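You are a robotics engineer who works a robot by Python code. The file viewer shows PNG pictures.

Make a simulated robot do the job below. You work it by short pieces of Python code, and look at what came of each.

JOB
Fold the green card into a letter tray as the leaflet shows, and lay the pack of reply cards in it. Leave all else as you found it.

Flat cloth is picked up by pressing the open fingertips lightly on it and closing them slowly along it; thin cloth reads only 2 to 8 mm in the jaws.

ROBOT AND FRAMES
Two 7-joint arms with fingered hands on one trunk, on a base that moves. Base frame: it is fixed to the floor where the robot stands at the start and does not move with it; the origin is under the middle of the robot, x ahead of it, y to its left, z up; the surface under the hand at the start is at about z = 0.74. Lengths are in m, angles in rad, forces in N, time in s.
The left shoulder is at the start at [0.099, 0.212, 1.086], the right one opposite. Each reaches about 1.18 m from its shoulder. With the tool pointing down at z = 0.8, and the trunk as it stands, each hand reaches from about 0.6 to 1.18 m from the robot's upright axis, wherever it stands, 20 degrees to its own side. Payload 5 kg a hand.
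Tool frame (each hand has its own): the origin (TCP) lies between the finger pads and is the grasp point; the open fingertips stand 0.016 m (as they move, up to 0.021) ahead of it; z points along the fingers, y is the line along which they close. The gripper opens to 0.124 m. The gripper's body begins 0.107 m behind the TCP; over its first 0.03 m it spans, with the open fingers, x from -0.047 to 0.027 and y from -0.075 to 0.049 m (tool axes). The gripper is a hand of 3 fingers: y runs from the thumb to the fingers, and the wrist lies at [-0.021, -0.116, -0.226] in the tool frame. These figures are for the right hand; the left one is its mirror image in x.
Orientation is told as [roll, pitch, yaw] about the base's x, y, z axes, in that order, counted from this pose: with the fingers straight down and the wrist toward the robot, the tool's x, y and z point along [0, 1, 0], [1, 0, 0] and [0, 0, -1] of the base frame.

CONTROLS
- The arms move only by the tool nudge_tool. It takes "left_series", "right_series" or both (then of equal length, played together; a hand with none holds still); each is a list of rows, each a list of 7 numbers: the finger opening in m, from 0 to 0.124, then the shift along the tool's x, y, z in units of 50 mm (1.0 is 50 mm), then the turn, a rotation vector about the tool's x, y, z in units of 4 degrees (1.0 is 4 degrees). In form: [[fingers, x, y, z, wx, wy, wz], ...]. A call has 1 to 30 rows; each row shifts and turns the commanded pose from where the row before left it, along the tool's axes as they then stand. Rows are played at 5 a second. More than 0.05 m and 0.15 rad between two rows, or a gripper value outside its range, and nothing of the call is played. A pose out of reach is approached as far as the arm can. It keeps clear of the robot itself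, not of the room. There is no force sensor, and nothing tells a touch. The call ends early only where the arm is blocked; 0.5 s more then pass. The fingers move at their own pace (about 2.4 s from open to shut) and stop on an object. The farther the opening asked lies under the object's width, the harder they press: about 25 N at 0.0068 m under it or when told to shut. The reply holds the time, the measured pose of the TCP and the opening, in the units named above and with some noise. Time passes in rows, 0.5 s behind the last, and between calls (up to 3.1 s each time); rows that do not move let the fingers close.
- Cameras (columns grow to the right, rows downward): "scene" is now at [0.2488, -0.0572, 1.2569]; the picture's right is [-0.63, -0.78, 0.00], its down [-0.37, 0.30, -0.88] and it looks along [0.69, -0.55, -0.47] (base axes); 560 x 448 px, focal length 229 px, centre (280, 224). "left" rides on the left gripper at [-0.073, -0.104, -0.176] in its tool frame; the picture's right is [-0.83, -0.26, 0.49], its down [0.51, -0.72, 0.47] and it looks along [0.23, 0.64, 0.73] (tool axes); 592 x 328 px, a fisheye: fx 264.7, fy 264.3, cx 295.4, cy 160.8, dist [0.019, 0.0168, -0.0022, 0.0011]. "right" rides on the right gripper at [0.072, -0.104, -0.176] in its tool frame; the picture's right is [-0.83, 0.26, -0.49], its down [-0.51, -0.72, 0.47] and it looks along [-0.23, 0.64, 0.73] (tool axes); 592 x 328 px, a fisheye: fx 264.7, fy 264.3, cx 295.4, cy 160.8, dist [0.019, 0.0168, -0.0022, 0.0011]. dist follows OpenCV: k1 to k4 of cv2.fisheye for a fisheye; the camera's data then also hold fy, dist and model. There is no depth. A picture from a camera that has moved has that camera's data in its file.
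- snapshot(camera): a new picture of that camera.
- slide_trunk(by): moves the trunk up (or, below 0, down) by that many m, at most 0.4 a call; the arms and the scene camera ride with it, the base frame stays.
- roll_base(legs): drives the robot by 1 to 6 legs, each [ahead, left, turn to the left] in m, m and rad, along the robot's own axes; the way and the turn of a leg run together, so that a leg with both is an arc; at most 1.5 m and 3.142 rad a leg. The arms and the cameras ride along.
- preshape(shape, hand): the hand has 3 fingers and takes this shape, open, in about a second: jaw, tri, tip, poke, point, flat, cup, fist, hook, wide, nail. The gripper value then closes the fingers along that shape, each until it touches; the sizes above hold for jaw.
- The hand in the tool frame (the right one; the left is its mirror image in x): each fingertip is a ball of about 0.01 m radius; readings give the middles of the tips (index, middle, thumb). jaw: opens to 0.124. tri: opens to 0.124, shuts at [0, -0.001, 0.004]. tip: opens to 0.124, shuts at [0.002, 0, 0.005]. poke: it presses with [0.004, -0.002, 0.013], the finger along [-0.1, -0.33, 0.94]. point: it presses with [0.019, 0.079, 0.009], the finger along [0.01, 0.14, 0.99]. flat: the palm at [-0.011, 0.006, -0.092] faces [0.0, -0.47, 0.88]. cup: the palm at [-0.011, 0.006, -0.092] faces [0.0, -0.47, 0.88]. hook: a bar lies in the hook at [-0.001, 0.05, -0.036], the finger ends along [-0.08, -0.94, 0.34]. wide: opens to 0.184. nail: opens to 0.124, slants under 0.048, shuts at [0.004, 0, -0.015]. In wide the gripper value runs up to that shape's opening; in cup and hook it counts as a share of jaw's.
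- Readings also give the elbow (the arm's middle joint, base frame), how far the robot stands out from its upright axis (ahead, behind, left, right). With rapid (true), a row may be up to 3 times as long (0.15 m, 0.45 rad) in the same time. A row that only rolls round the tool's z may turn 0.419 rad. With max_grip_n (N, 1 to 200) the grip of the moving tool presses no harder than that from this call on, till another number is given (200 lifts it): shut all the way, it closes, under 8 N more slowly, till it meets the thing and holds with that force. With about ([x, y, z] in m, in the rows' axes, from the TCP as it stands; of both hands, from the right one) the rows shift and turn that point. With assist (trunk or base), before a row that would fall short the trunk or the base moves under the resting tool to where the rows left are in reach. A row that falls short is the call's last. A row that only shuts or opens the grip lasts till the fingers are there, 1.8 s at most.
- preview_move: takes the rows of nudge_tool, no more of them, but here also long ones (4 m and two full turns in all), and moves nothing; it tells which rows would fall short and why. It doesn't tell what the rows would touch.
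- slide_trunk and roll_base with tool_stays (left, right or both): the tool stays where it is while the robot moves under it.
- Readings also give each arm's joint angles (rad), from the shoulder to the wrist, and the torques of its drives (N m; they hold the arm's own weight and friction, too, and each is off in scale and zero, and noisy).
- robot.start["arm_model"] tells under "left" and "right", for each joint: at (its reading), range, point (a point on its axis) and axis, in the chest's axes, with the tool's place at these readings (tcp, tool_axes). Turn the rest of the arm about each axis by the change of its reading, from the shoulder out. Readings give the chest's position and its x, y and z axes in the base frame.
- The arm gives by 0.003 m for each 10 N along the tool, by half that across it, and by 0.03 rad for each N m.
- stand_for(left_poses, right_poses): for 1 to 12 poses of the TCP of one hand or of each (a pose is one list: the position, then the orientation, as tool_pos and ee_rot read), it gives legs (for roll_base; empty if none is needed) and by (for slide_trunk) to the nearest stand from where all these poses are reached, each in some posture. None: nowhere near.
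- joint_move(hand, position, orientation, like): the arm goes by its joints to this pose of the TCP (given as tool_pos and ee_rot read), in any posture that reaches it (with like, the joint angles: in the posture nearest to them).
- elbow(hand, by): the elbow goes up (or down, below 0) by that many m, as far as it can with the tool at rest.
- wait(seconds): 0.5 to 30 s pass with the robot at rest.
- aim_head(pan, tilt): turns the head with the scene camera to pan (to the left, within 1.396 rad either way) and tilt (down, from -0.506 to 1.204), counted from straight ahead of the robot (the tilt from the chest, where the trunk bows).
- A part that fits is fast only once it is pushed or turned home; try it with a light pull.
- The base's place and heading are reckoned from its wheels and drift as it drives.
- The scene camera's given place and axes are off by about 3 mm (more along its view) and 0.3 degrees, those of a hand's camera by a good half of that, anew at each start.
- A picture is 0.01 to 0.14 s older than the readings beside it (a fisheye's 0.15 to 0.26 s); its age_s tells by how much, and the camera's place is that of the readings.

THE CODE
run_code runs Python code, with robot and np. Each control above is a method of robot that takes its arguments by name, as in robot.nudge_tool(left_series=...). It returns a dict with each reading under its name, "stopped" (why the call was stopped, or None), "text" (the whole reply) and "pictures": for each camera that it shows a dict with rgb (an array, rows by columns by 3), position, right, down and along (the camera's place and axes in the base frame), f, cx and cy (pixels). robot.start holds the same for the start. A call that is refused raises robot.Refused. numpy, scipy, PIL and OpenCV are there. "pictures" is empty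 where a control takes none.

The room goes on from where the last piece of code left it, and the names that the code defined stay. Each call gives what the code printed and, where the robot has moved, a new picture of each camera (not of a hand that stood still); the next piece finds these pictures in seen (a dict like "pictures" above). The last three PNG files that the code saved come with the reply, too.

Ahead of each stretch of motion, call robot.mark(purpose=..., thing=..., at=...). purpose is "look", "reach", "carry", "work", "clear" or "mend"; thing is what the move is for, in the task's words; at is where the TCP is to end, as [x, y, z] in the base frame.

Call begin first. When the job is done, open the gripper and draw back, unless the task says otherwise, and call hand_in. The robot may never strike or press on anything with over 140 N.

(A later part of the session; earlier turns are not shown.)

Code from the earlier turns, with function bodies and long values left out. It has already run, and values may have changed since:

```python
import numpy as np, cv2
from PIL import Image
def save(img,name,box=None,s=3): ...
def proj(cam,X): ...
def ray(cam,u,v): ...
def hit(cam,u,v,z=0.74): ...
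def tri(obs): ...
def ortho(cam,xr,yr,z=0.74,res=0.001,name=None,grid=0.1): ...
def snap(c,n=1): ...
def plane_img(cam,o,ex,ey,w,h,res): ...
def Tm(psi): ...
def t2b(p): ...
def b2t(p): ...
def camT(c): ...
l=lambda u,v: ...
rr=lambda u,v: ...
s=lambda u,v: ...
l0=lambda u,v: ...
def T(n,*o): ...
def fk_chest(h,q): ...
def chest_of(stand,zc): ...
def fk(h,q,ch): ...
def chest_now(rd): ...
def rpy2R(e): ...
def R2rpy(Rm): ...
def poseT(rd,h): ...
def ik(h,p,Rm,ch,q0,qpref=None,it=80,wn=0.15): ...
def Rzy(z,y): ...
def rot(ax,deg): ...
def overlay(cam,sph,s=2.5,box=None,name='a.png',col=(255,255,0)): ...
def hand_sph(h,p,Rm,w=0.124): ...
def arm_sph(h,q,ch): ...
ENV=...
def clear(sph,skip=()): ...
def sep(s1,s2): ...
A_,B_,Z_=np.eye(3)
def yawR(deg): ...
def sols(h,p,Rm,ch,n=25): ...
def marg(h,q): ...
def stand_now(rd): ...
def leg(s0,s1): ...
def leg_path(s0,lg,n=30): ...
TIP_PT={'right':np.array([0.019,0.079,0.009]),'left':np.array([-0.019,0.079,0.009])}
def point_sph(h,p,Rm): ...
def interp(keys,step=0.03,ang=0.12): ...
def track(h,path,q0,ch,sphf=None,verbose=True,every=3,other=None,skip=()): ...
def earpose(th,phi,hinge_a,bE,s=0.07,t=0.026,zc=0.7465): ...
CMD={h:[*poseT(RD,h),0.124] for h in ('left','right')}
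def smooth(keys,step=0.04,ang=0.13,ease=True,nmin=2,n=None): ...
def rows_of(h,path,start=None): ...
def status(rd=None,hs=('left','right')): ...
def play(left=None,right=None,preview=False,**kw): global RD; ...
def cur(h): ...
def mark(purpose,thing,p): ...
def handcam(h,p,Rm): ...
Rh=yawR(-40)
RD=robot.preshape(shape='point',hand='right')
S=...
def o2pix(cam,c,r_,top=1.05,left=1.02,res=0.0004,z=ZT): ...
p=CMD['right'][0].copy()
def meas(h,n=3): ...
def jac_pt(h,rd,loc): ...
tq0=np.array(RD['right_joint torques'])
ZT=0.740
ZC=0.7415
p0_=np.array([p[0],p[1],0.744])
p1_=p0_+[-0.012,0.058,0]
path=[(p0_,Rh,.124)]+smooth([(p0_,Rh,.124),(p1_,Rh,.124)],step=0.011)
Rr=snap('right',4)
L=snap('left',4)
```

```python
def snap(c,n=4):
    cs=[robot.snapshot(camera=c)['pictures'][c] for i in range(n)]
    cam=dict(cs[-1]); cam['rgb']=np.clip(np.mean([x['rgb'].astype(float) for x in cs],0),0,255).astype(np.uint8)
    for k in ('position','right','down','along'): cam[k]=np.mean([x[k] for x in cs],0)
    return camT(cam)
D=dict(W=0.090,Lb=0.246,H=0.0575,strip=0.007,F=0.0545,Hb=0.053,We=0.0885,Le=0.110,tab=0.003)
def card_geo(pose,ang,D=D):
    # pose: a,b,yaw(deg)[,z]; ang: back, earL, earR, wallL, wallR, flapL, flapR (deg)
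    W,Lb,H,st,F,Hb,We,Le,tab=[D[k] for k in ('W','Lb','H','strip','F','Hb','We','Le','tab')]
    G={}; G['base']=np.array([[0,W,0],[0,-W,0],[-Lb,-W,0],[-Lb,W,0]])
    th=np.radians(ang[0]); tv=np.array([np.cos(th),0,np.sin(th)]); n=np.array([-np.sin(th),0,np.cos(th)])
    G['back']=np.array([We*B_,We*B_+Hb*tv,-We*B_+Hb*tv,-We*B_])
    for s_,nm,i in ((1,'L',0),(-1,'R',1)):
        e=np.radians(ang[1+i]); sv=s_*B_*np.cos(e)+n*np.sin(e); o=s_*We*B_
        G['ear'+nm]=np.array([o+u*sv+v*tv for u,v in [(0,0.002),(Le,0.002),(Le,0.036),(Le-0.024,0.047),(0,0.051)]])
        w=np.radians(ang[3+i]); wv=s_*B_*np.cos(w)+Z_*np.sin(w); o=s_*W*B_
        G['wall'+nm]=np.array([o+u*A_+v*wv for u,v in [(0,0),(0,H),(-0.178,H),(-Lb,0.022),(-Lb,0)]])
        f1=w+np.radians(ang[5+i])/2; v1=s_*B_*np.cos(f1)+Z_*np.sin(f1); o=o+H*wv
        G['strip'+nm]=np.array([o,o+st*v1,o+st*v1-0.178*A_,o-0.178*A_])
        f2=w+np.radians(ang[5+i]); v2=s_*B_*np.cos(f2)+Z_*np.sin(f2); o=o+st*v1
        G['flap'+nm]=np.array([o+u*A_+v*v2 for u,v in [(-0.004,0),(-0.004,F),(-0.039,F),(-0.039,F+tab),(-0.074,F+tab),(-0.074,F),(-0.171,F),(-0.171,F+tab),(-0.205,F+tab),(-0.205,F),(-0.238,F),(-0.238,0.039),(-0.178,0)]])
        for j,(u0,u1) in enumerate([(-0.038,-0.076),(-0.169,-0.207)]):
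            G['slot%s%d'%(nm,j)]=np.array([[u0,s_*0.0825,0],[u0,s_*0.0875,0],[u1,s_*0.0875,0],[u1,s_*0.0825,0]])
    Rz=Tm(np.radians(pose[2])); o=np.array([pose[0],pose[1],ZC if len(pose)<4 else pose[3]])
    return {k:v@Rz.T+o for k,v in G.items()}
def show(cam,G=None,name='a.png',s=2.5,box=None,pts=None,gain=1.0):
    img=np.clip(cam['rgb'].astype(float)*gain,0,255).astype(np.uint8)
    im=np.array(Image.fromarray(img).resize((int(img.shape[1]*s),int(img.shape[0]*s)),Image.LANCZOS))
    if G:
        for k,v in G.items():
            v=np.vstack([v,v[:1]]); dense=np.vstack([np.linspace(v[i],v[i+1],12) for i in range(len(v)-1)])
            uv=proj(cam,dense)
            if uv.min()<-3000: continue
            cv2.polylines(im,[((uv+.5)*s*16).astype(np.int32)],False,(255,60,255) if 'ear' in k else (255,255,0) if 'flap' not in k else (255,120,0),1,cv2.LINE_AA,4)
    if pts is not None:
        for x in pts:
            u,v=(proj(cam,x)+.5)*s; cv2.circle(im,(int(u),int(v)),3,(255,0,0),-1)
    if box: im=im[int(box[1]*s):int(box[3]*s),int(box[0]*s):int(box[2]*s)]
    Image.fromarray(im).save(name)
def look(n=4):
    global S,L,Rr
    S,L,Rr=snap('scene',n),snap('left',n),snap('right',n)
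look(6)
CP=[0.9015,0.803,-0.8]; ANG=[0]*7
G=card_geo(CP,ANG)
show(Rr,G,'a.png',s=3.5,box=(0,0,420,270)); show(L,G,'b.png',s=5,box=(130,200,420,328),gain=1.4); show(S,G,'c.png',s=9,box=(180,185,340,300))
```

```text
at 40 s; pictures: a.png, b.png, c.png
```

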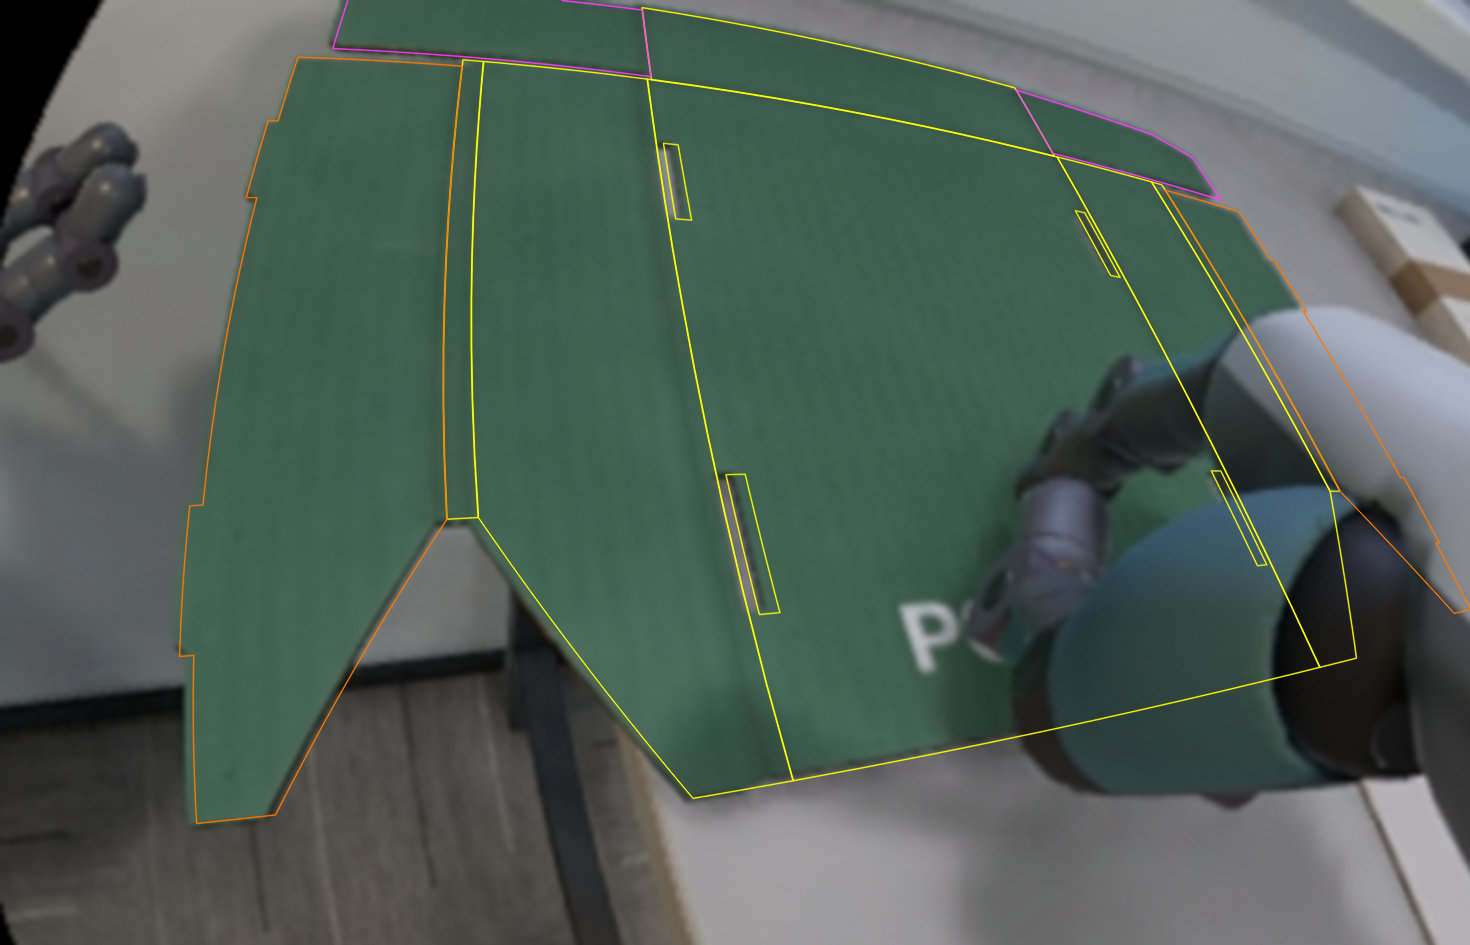

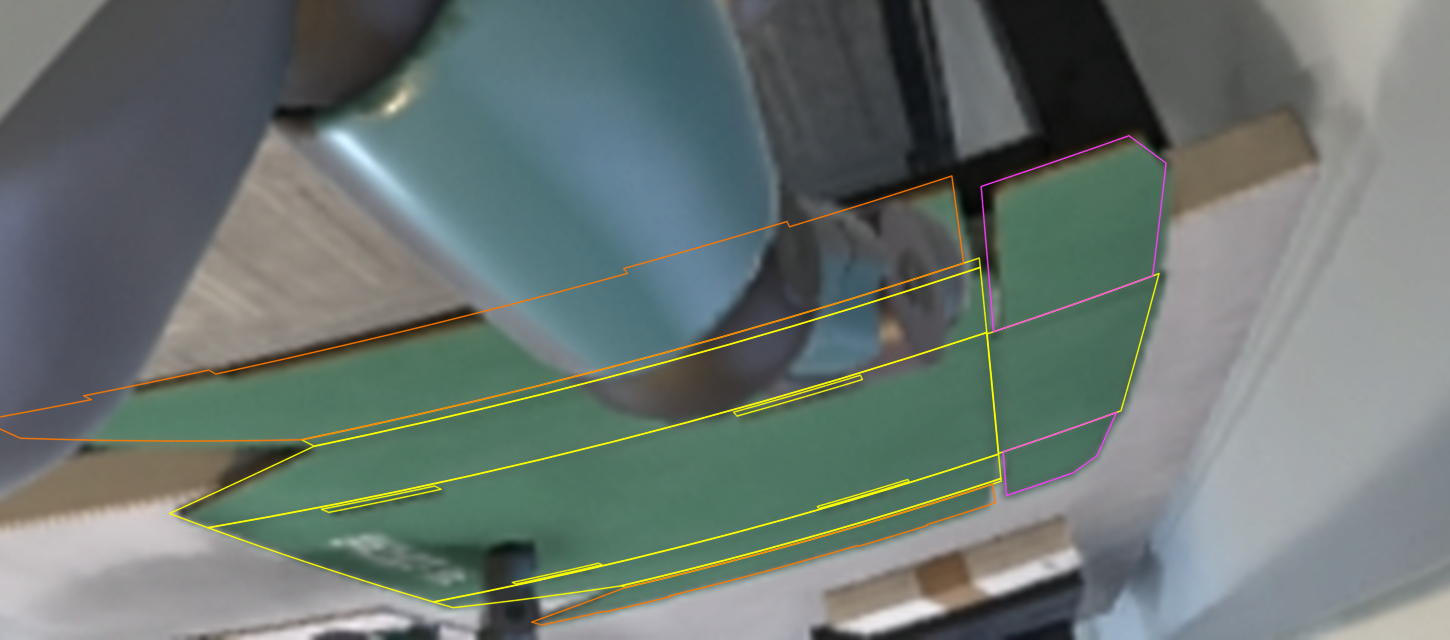

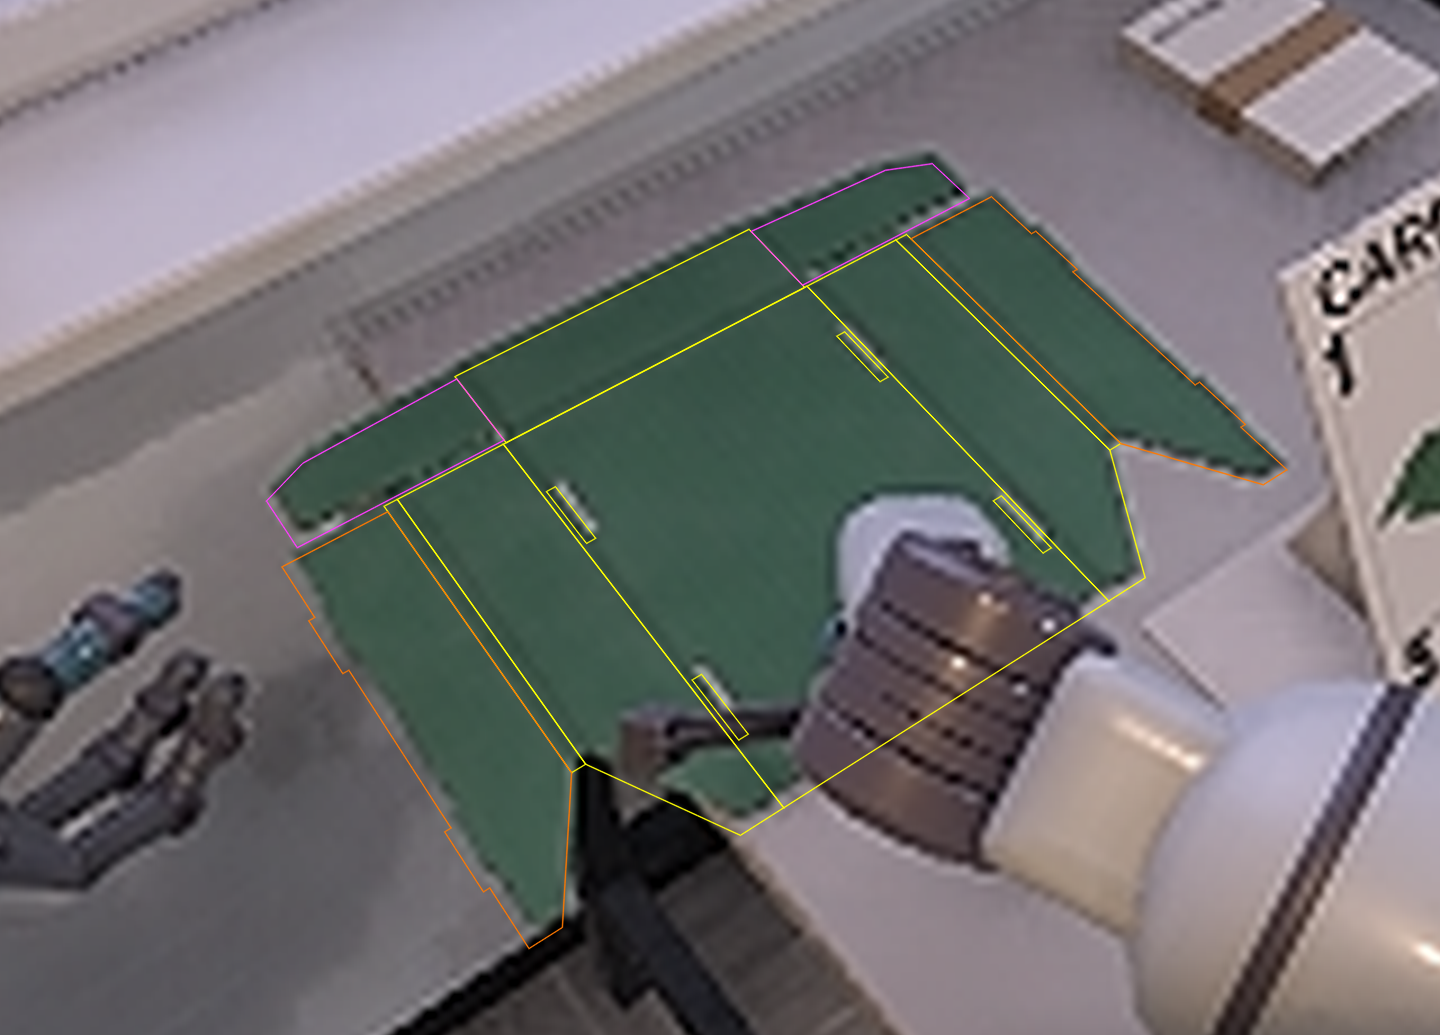

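```python
D.update(W=0.0915,H=0.0565); CP=[0.9025,0.804,-0.8]
def cardF(CP): return np.array([CP[0],CP[1],ZC-0.0007]),Tm(np.radians(CP[2]))
def earpose(th,phi,s=0.070,t=0.028,CP=None):
    o,Rz=cardF(CP)
    tv=np.cos(np.radians(th))*A_+np.sin(np.radians(th))*Z_; n=-np.sin(np.radians(th))*A_+np.cos(np.radians(th))*Z_
    z=-(np.cos(np.radians(phi))*B_+np.sin(np.radians(phi))*tv)
    return o+Rz@((D['We']+s)*B_+t*tv), Rz@Rzy(z,-n)
pe,Re=earpose(0,-20,CP=CP); print(pe)
pmid=pe+[-0.008,0.06,0]
pathL=smooth([cur('left'),(pmid,Re,0.036),(pe,Re,0.026)],step=0.02)
CH=chest_now(RD); sR=arm_sph('right',RD['right_joint angles'],CH)+point_sph('right',*poseT(RD,'right'))
fold=[(*earpose(th,-20+35*th/105,CP=CP),0.0) for th in np.linspace(0,105,22)[1:]]
track('left',pathL+fold,RD['left_joint angles'],CH,other=sR,every=3)
play(left=pathL+fold[:30-len(pathL)],preview=True)
mark("reach","green card's left ear",pe)
play(left=pathL)
look(3); G=card_geo(CP,ANG)
show(Rr,G,'a.png',s=5,box=(0,0,260,160)); show(L,G,'b.png',s=4,box=(130,90,480,328),gain=1.4); show(S,G,'c.png',s=9,box=(180,185,340,300))
```

```text
[0.9327 0.9621 0.7408]
0 [0.885 1.073 0.746] [ 0.04  0.7  -0.2   1.64  1.16 -0.49  2.51] e0.000 m0.49 sill 0.098 el [0.5  1.59 0.99] sep 0.274
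3 [0.919 1.036 0.741] [ 0.18  0.68 -0.27  1.52  1.23 -0.52  2.42] e0.000 m0.59 sill 0.068 el [0.53 1.55 0.98] sep 0.271
6 [0.932 0.982 0.741] [ 0.29  0.61 -0.32  1.45  1.17 -0.55  2.44] e0.000 m0.56 sill 0.016 el [0.55 1.51 0.97] sep 0.241
9 [0.933 0.962 0.743] [ 0.31  0.59 -0.34  1.43  1.14 -0.51  2.38] e0.000 m0.62 sill 0.011 el [0.55 1.49 0.96] sep 0.228
12 [0.931 0.962 0.75 ] [ 0.31  0.62 -0.39  1.41  1.2  -0.34  2.1 ] e0.000 m0.90 table 0.016 el [0.56 1.5  0.97] sep 0.229
15 [0.928 0.962 0.757] [ 0.33  0.67 -0.5   1.4   1.3  -0.15  1.81] e0.000 m1.07 table 0.017 el [0.57 1.51 0.98] sep 0.230
18 [0.923 0.962 0.762] [ 0.4   0.76 -0.71  1.38  1.35  0.07  1.64] e0.000 m1.13 table 0.019 el [0.6  1.52 1.01] sep 0.229
21 [0.917 0.962 0.766] [ 0.39  0.75 -0.69  1.38  1.23  0.16  1.48] e0.000 m1.14 table 0.021 el [0.6  1.52 1.01] sep 0.223
24 [0.91  0.962 0.768] [ 0.35  0.71 -0.64  1.38  1.12  0.23  1.27] e0.000 m1.11 table 0.023 el [0.58 1.52 0.99] sep 0.217
27 [0.902 0.963 0.769] [ 0.31  0.67 -0.57  1.37  1.02  0.31  1.06] e0.000 m1.07 table 0.025 el [0.56 1.52 0.98] sep 0.193
29 [0.897 0.963 0.768] [ 0.28  0.63 -0.54  1.37  0.95  0.37  0.92] e0.000 m1.04 table 0.027 el [0.55 1.51 0.97] sep 0.177
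30 rows; every row is in reach
left fingertips at the last pose, as now bent (base frame): [[1.314, -0.213, 0.782], [1.323, -0.215, 0.76], [1.284, -0.161, 0.758]]
left p [0.9332 0.9612 0.7408] err mm [ 0.5 -0.9  0. ] rot deg [-0.   0.   0.2] w 0.0253 q [ 0.32  0.58 -0.33  1.43  1.14 -0.56  2.46] el [0.55 1.49 0.97] sill 0.131
at 42 s; pictures: scene, left, a.png, b.png, c.png
```

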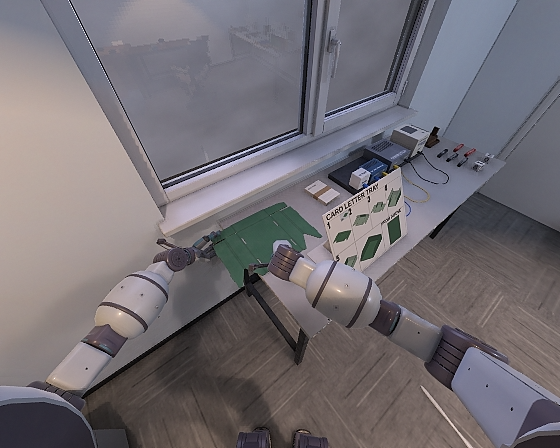

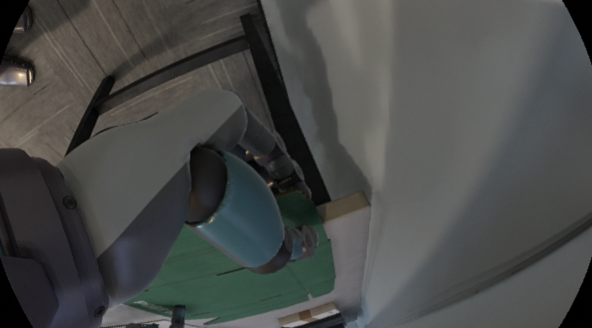

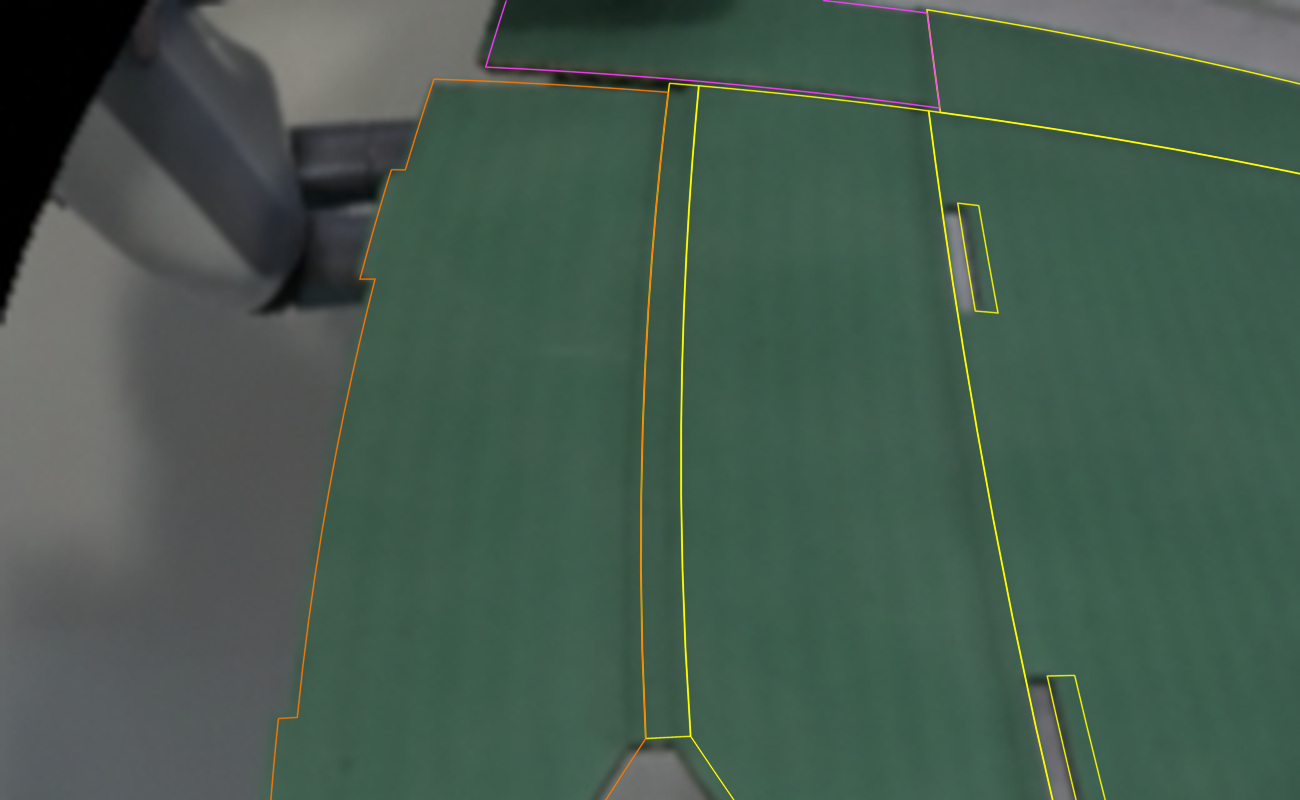

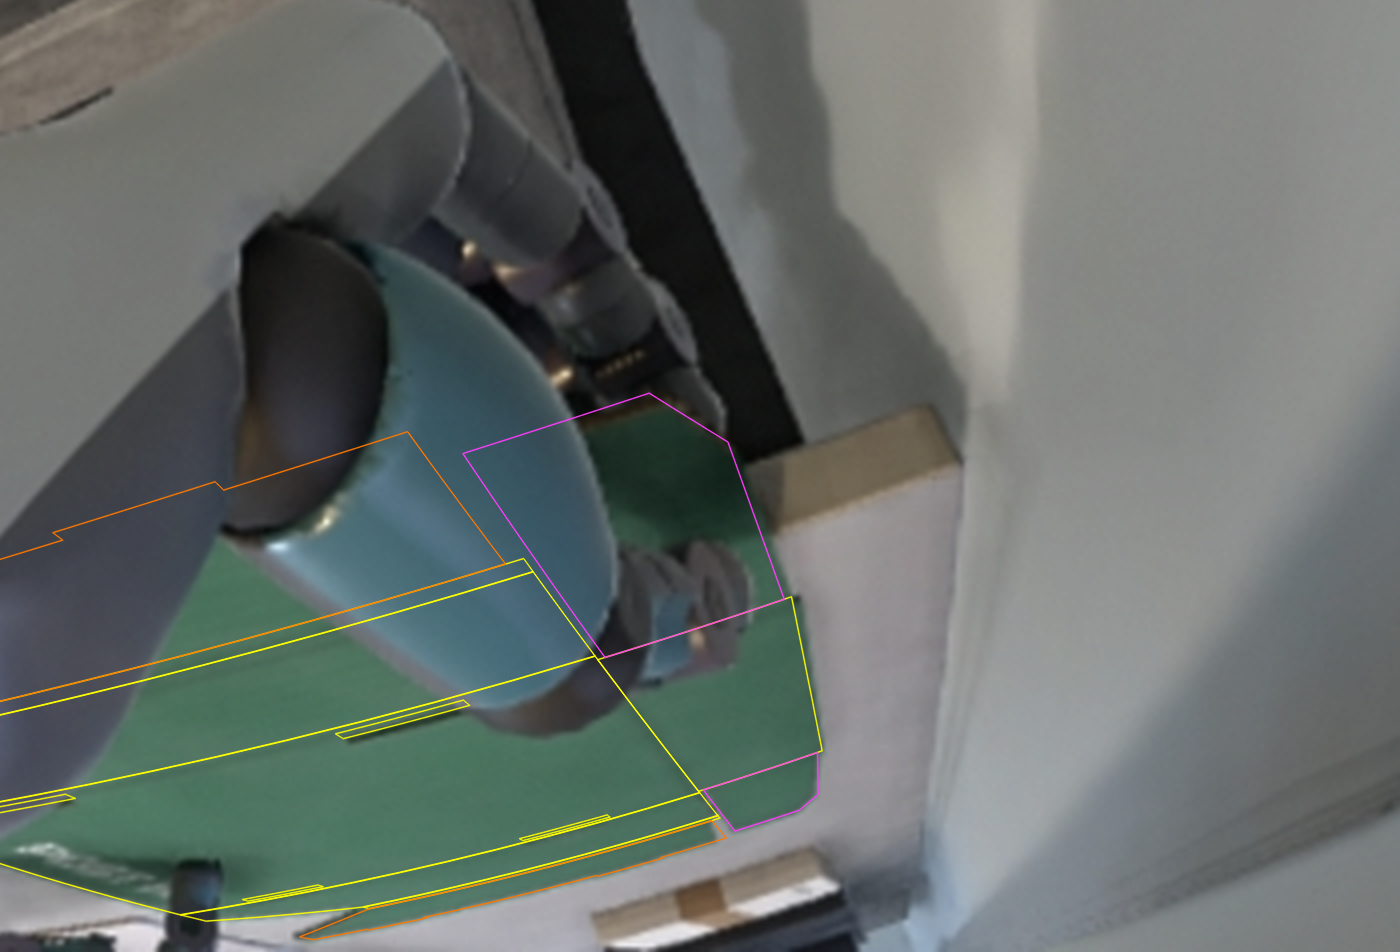

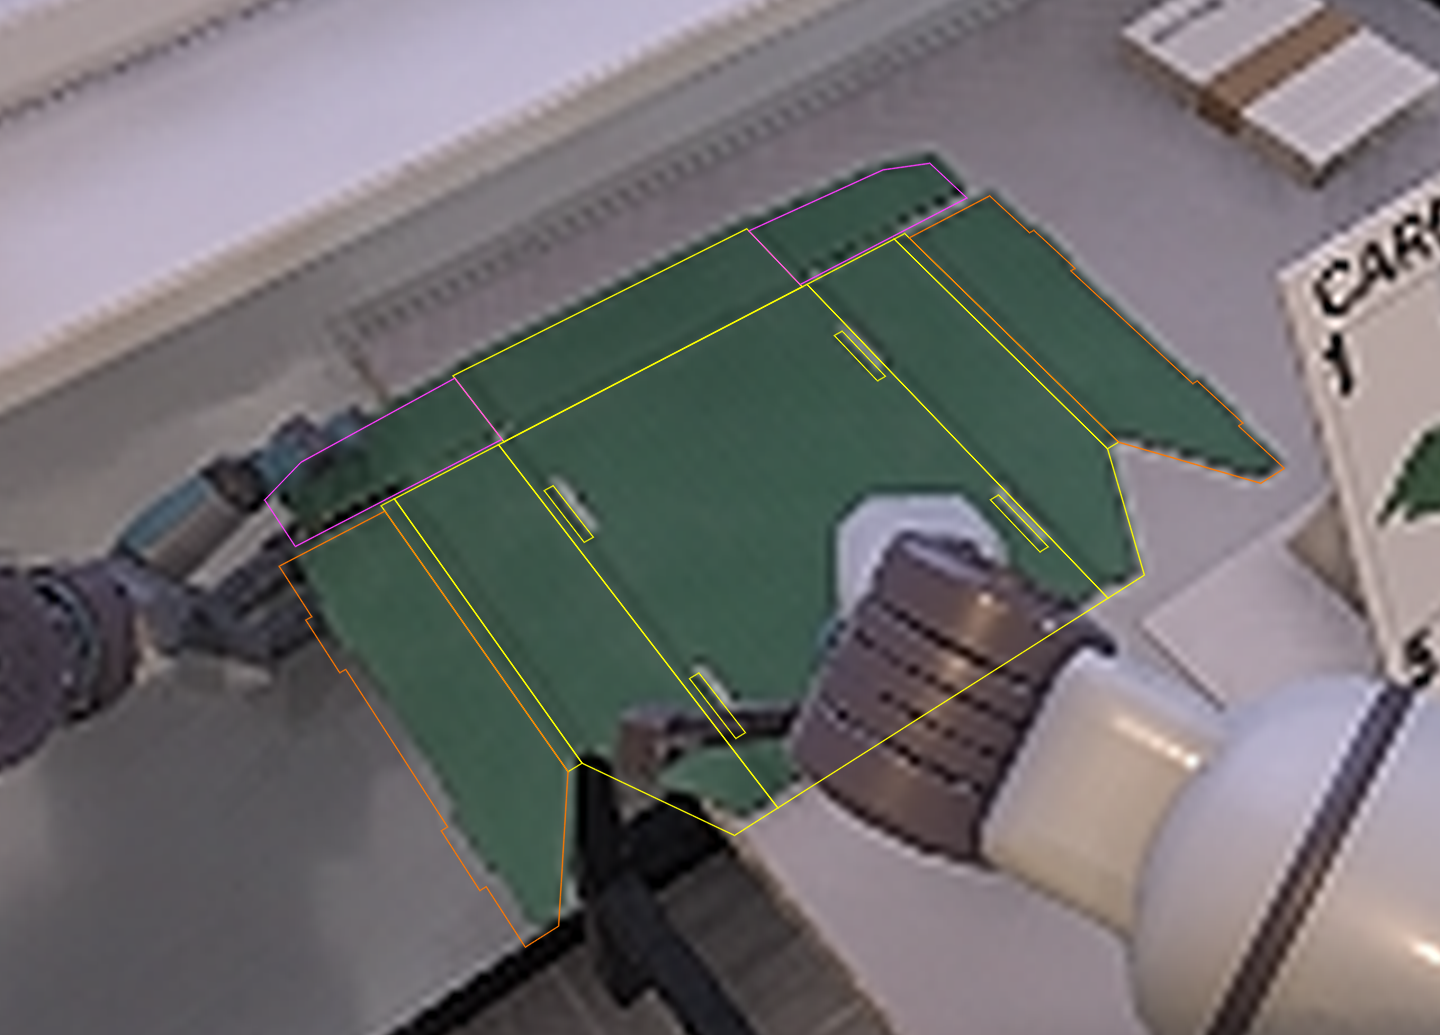

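```python
tqL0=np.array(RD['left_joint torques'])
mark("work","green card's back wall (fold up)",earpose(105,15,CP=CP)[0])
path=[(pe,Re,0.0),(pe,Re,0.0)]+[(*earpose(th,-20+35*th/105,CP=CP),0.0) for th in (2,6,11,17,23,29,35,41,45)]
play(left=path,max_grip_n=12); print(RD['left_fingertips'],np.array(RD['left_joint torques'])-tqL0,np.array(RD['right_joint torques'])-tq0)
look(3); ANG=[45,0,0,0,0,0,0]; G=card_geo(CP,ANG)
show(Rr,G,'a.png',s=3.5,box=(0,0,420,270)); show(L,G,'b.png',s=4,box=(130,90,480,328),gain=1.4); show(S,G,'c.png',s=9,box=(180,185,340,300))
```

```text
left p [0.9273 0.9624 0.7591] err mm [ 2.8  0.2 -1.5] rot deg [-0.   0.   0.3] w 0.0 q [ 0.39  0.74 -0.67  1.38  1.35  0.02  1.7 ] el [0.6  1.52 1.01] sill 0.149
[[-0.0074, 0.0112, 0.0049], [0.015, 0.0021, 0.0022], [-0.0028, -0.0119, 0.004]] [ 0.74 -0.41 -0.81 -1.76 -0.87 -0.41 -0.49] [-6.78 -1.23 -4.4  -2.96  1.38 -0.25 -0.21]
at 46 s; pictures: scene, right, left, a.png, b.png, c.png
```

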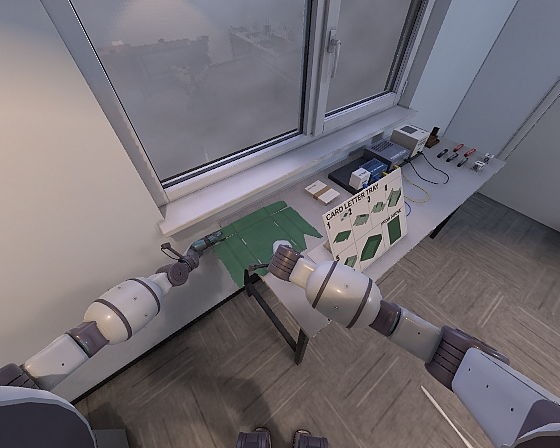

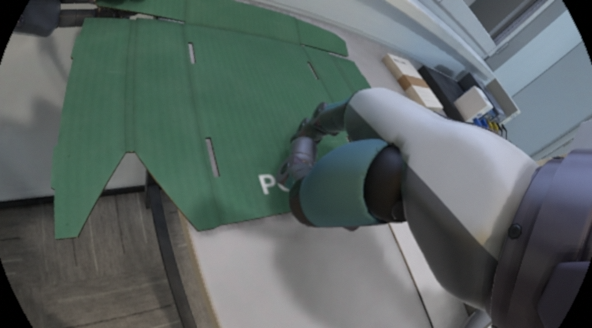

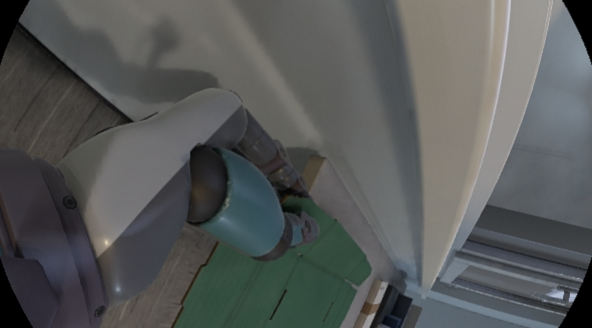

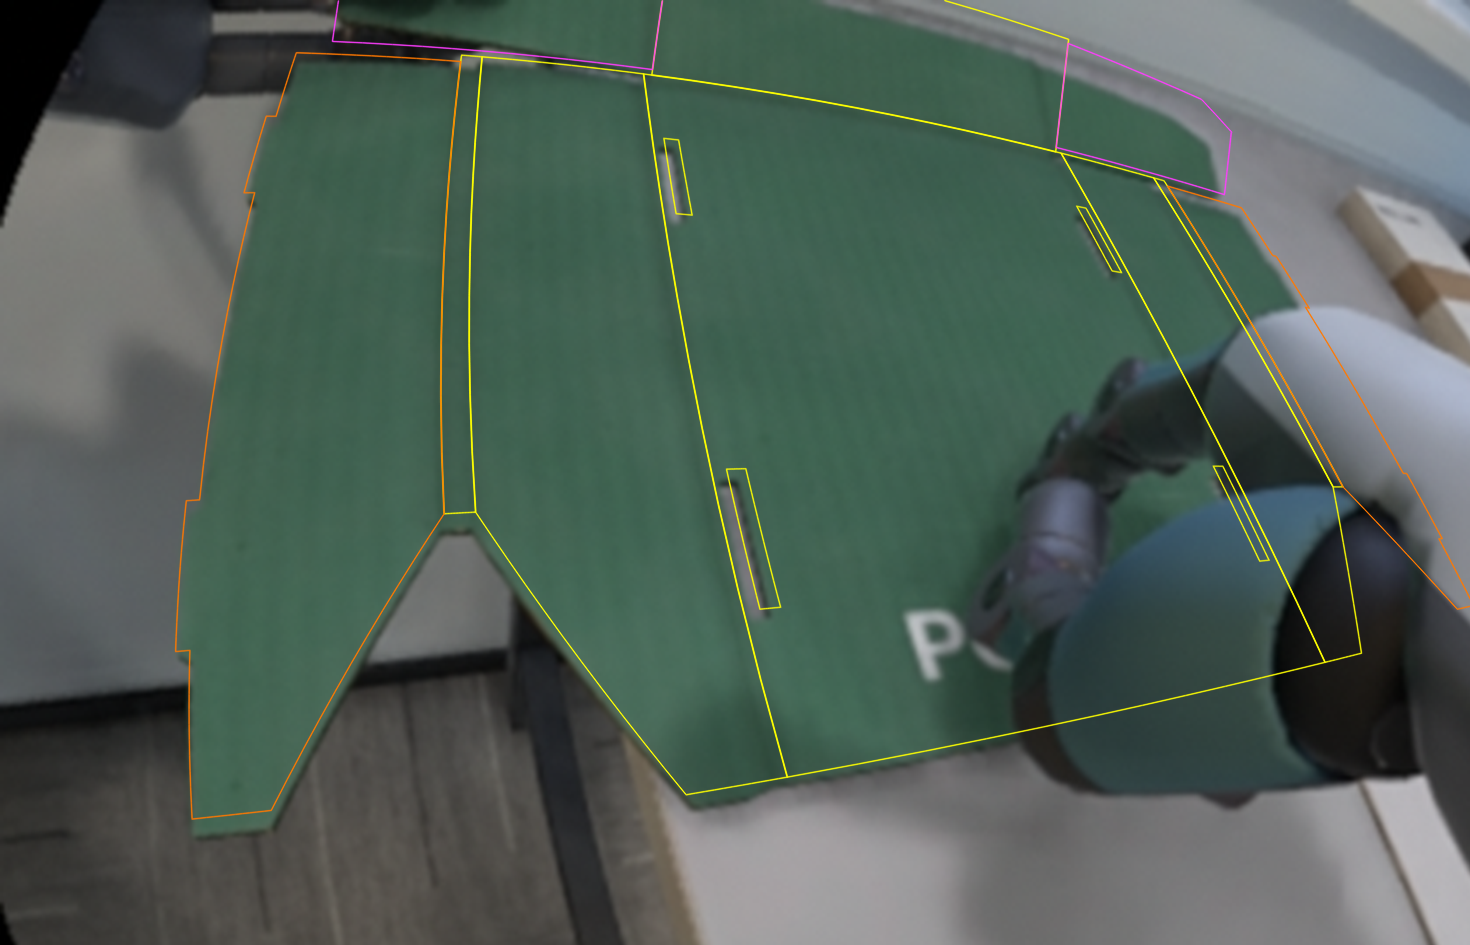

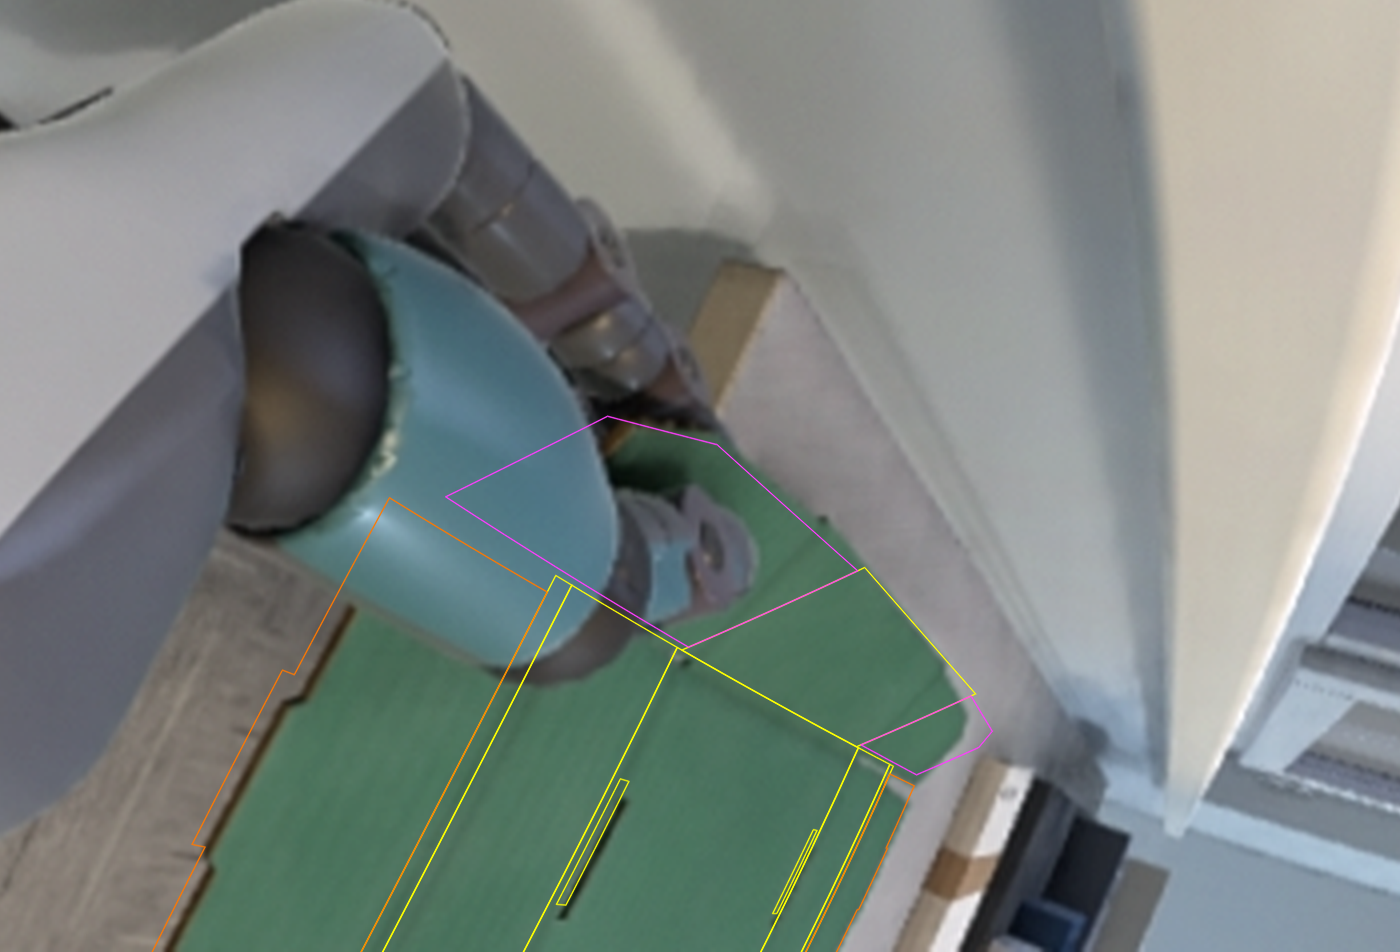

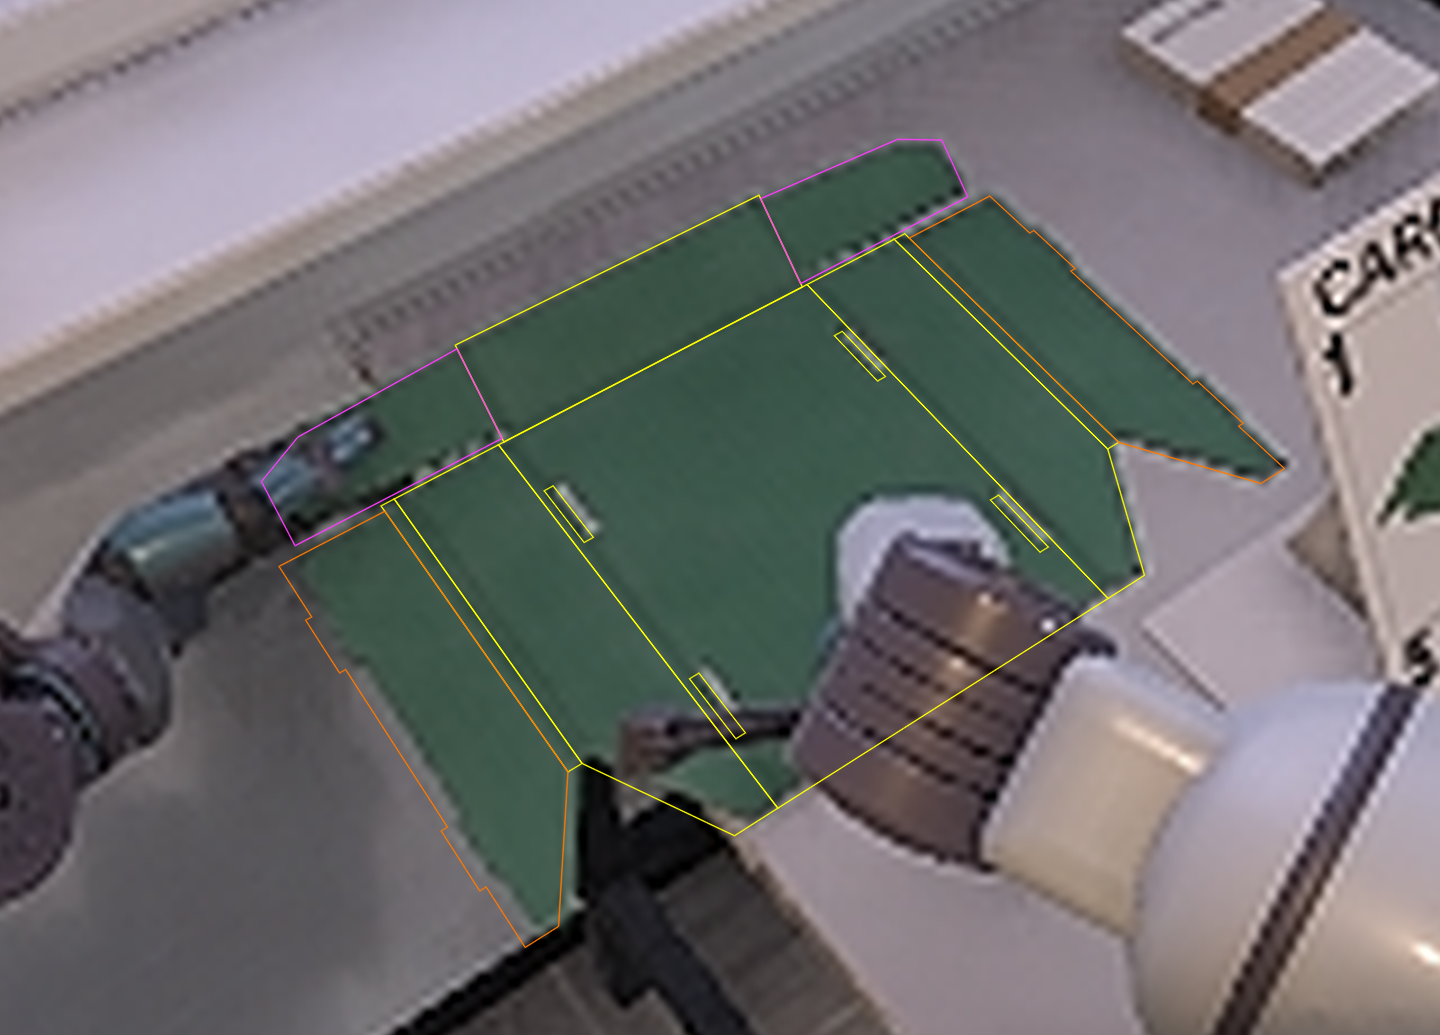

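```python
CP=[0.9005,0.803,-0.8]
def earpose2(thp,thr,phi): return earpose(thp,phi,CP=CP)[0],earpose(thr,phi,CP=CP)[1]
fs=[0.04,0.11,0.19,0.27,0.35,0.43,0.51,0.59,0.67,0.75,0.83,0.9,0.96,1]
path=[(*earpose2(45+57*f,45+77*f,-5+25*f),0.0) for f in fs]
track('left',path,RD['left_joint angles'],chest_now(RD),other=sR,every=4)
play(left=path); print(RD['left_fingertips'],np.array(RD['left_joint torques'])-tqL0,np.array(RD['right_joint torques'])-tq0)
look(3); ANG=[100,0,0,0,0,0,0]; G=card_geo(CP,ANG)
show(Rr,G,'a.png',s=3.5,box=(0,0,420,270)); show(L,G,'b.png',s=4,box=(130,90,480,328),gain=1.4); show(S,G,'c.png',s=9,box=(180,185,340,300))
```

```text
0 [0.922 0.961 0.761] [ 0.39  0.74 -0.67  1.38  1.32  0.04  1.67] e0.000 m1.13 table 0.017 el [0.6  1.52 1.01] sep 0.227
4 [0.915 0.961 0.766] [ 0.37  0.72 -0.66  1.36  1.13  0.19  1.43] e0.000 m1.12 table 0.020 el [0.59 1.52 1.  ] sep 0.220
8 [0.906 0.961 0.769] [ 0.31  0.65 -0.56  1.35  0.96  0.32  1.09] e0.000 m1.05 table 0.024 el [0.56 1.51 0.98] sep 0.193
12 [0.898 0.962 0.768] [ 0.27  0.58 -0.49  1.32  0.8   0.47  0.78] e0.000 m0.98 table 0.028 el [0.53 1.5  0.96] sep 0.168
13 [0.897 0.962 0.768] [ 0.27  0.57 -0.48  1.32  0.78  0.49  0.74] e0.000 m0.97 table 0.028 el [0.53 1.5  0.95] sep 0.166
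left p [0.8988 0.962  0.7705] err mm [2.  0.5 2.3] rot deg [-0.3 -0.2  0.3] w 0.0004 q [ 0.29  0.6  -0.54  1.32  0.88  0.53  0.69] el [0.54 1.5  0.96] sill 0.199
[[-0.0074, 0.0113, 0.0058], [0.016, 0.0035, 0.0032], [-0.0027, -0.0102, 0.0029]] [-2.33 -1.74 -3.75 -4.29 -1.02 -1.23 -0.32] [-5.84 -1.33 -4.45 -3.18  1.39 -0.19 -0.31]
at 49 s; pictures: scene, right, left, a.png, b.png, c.png
```

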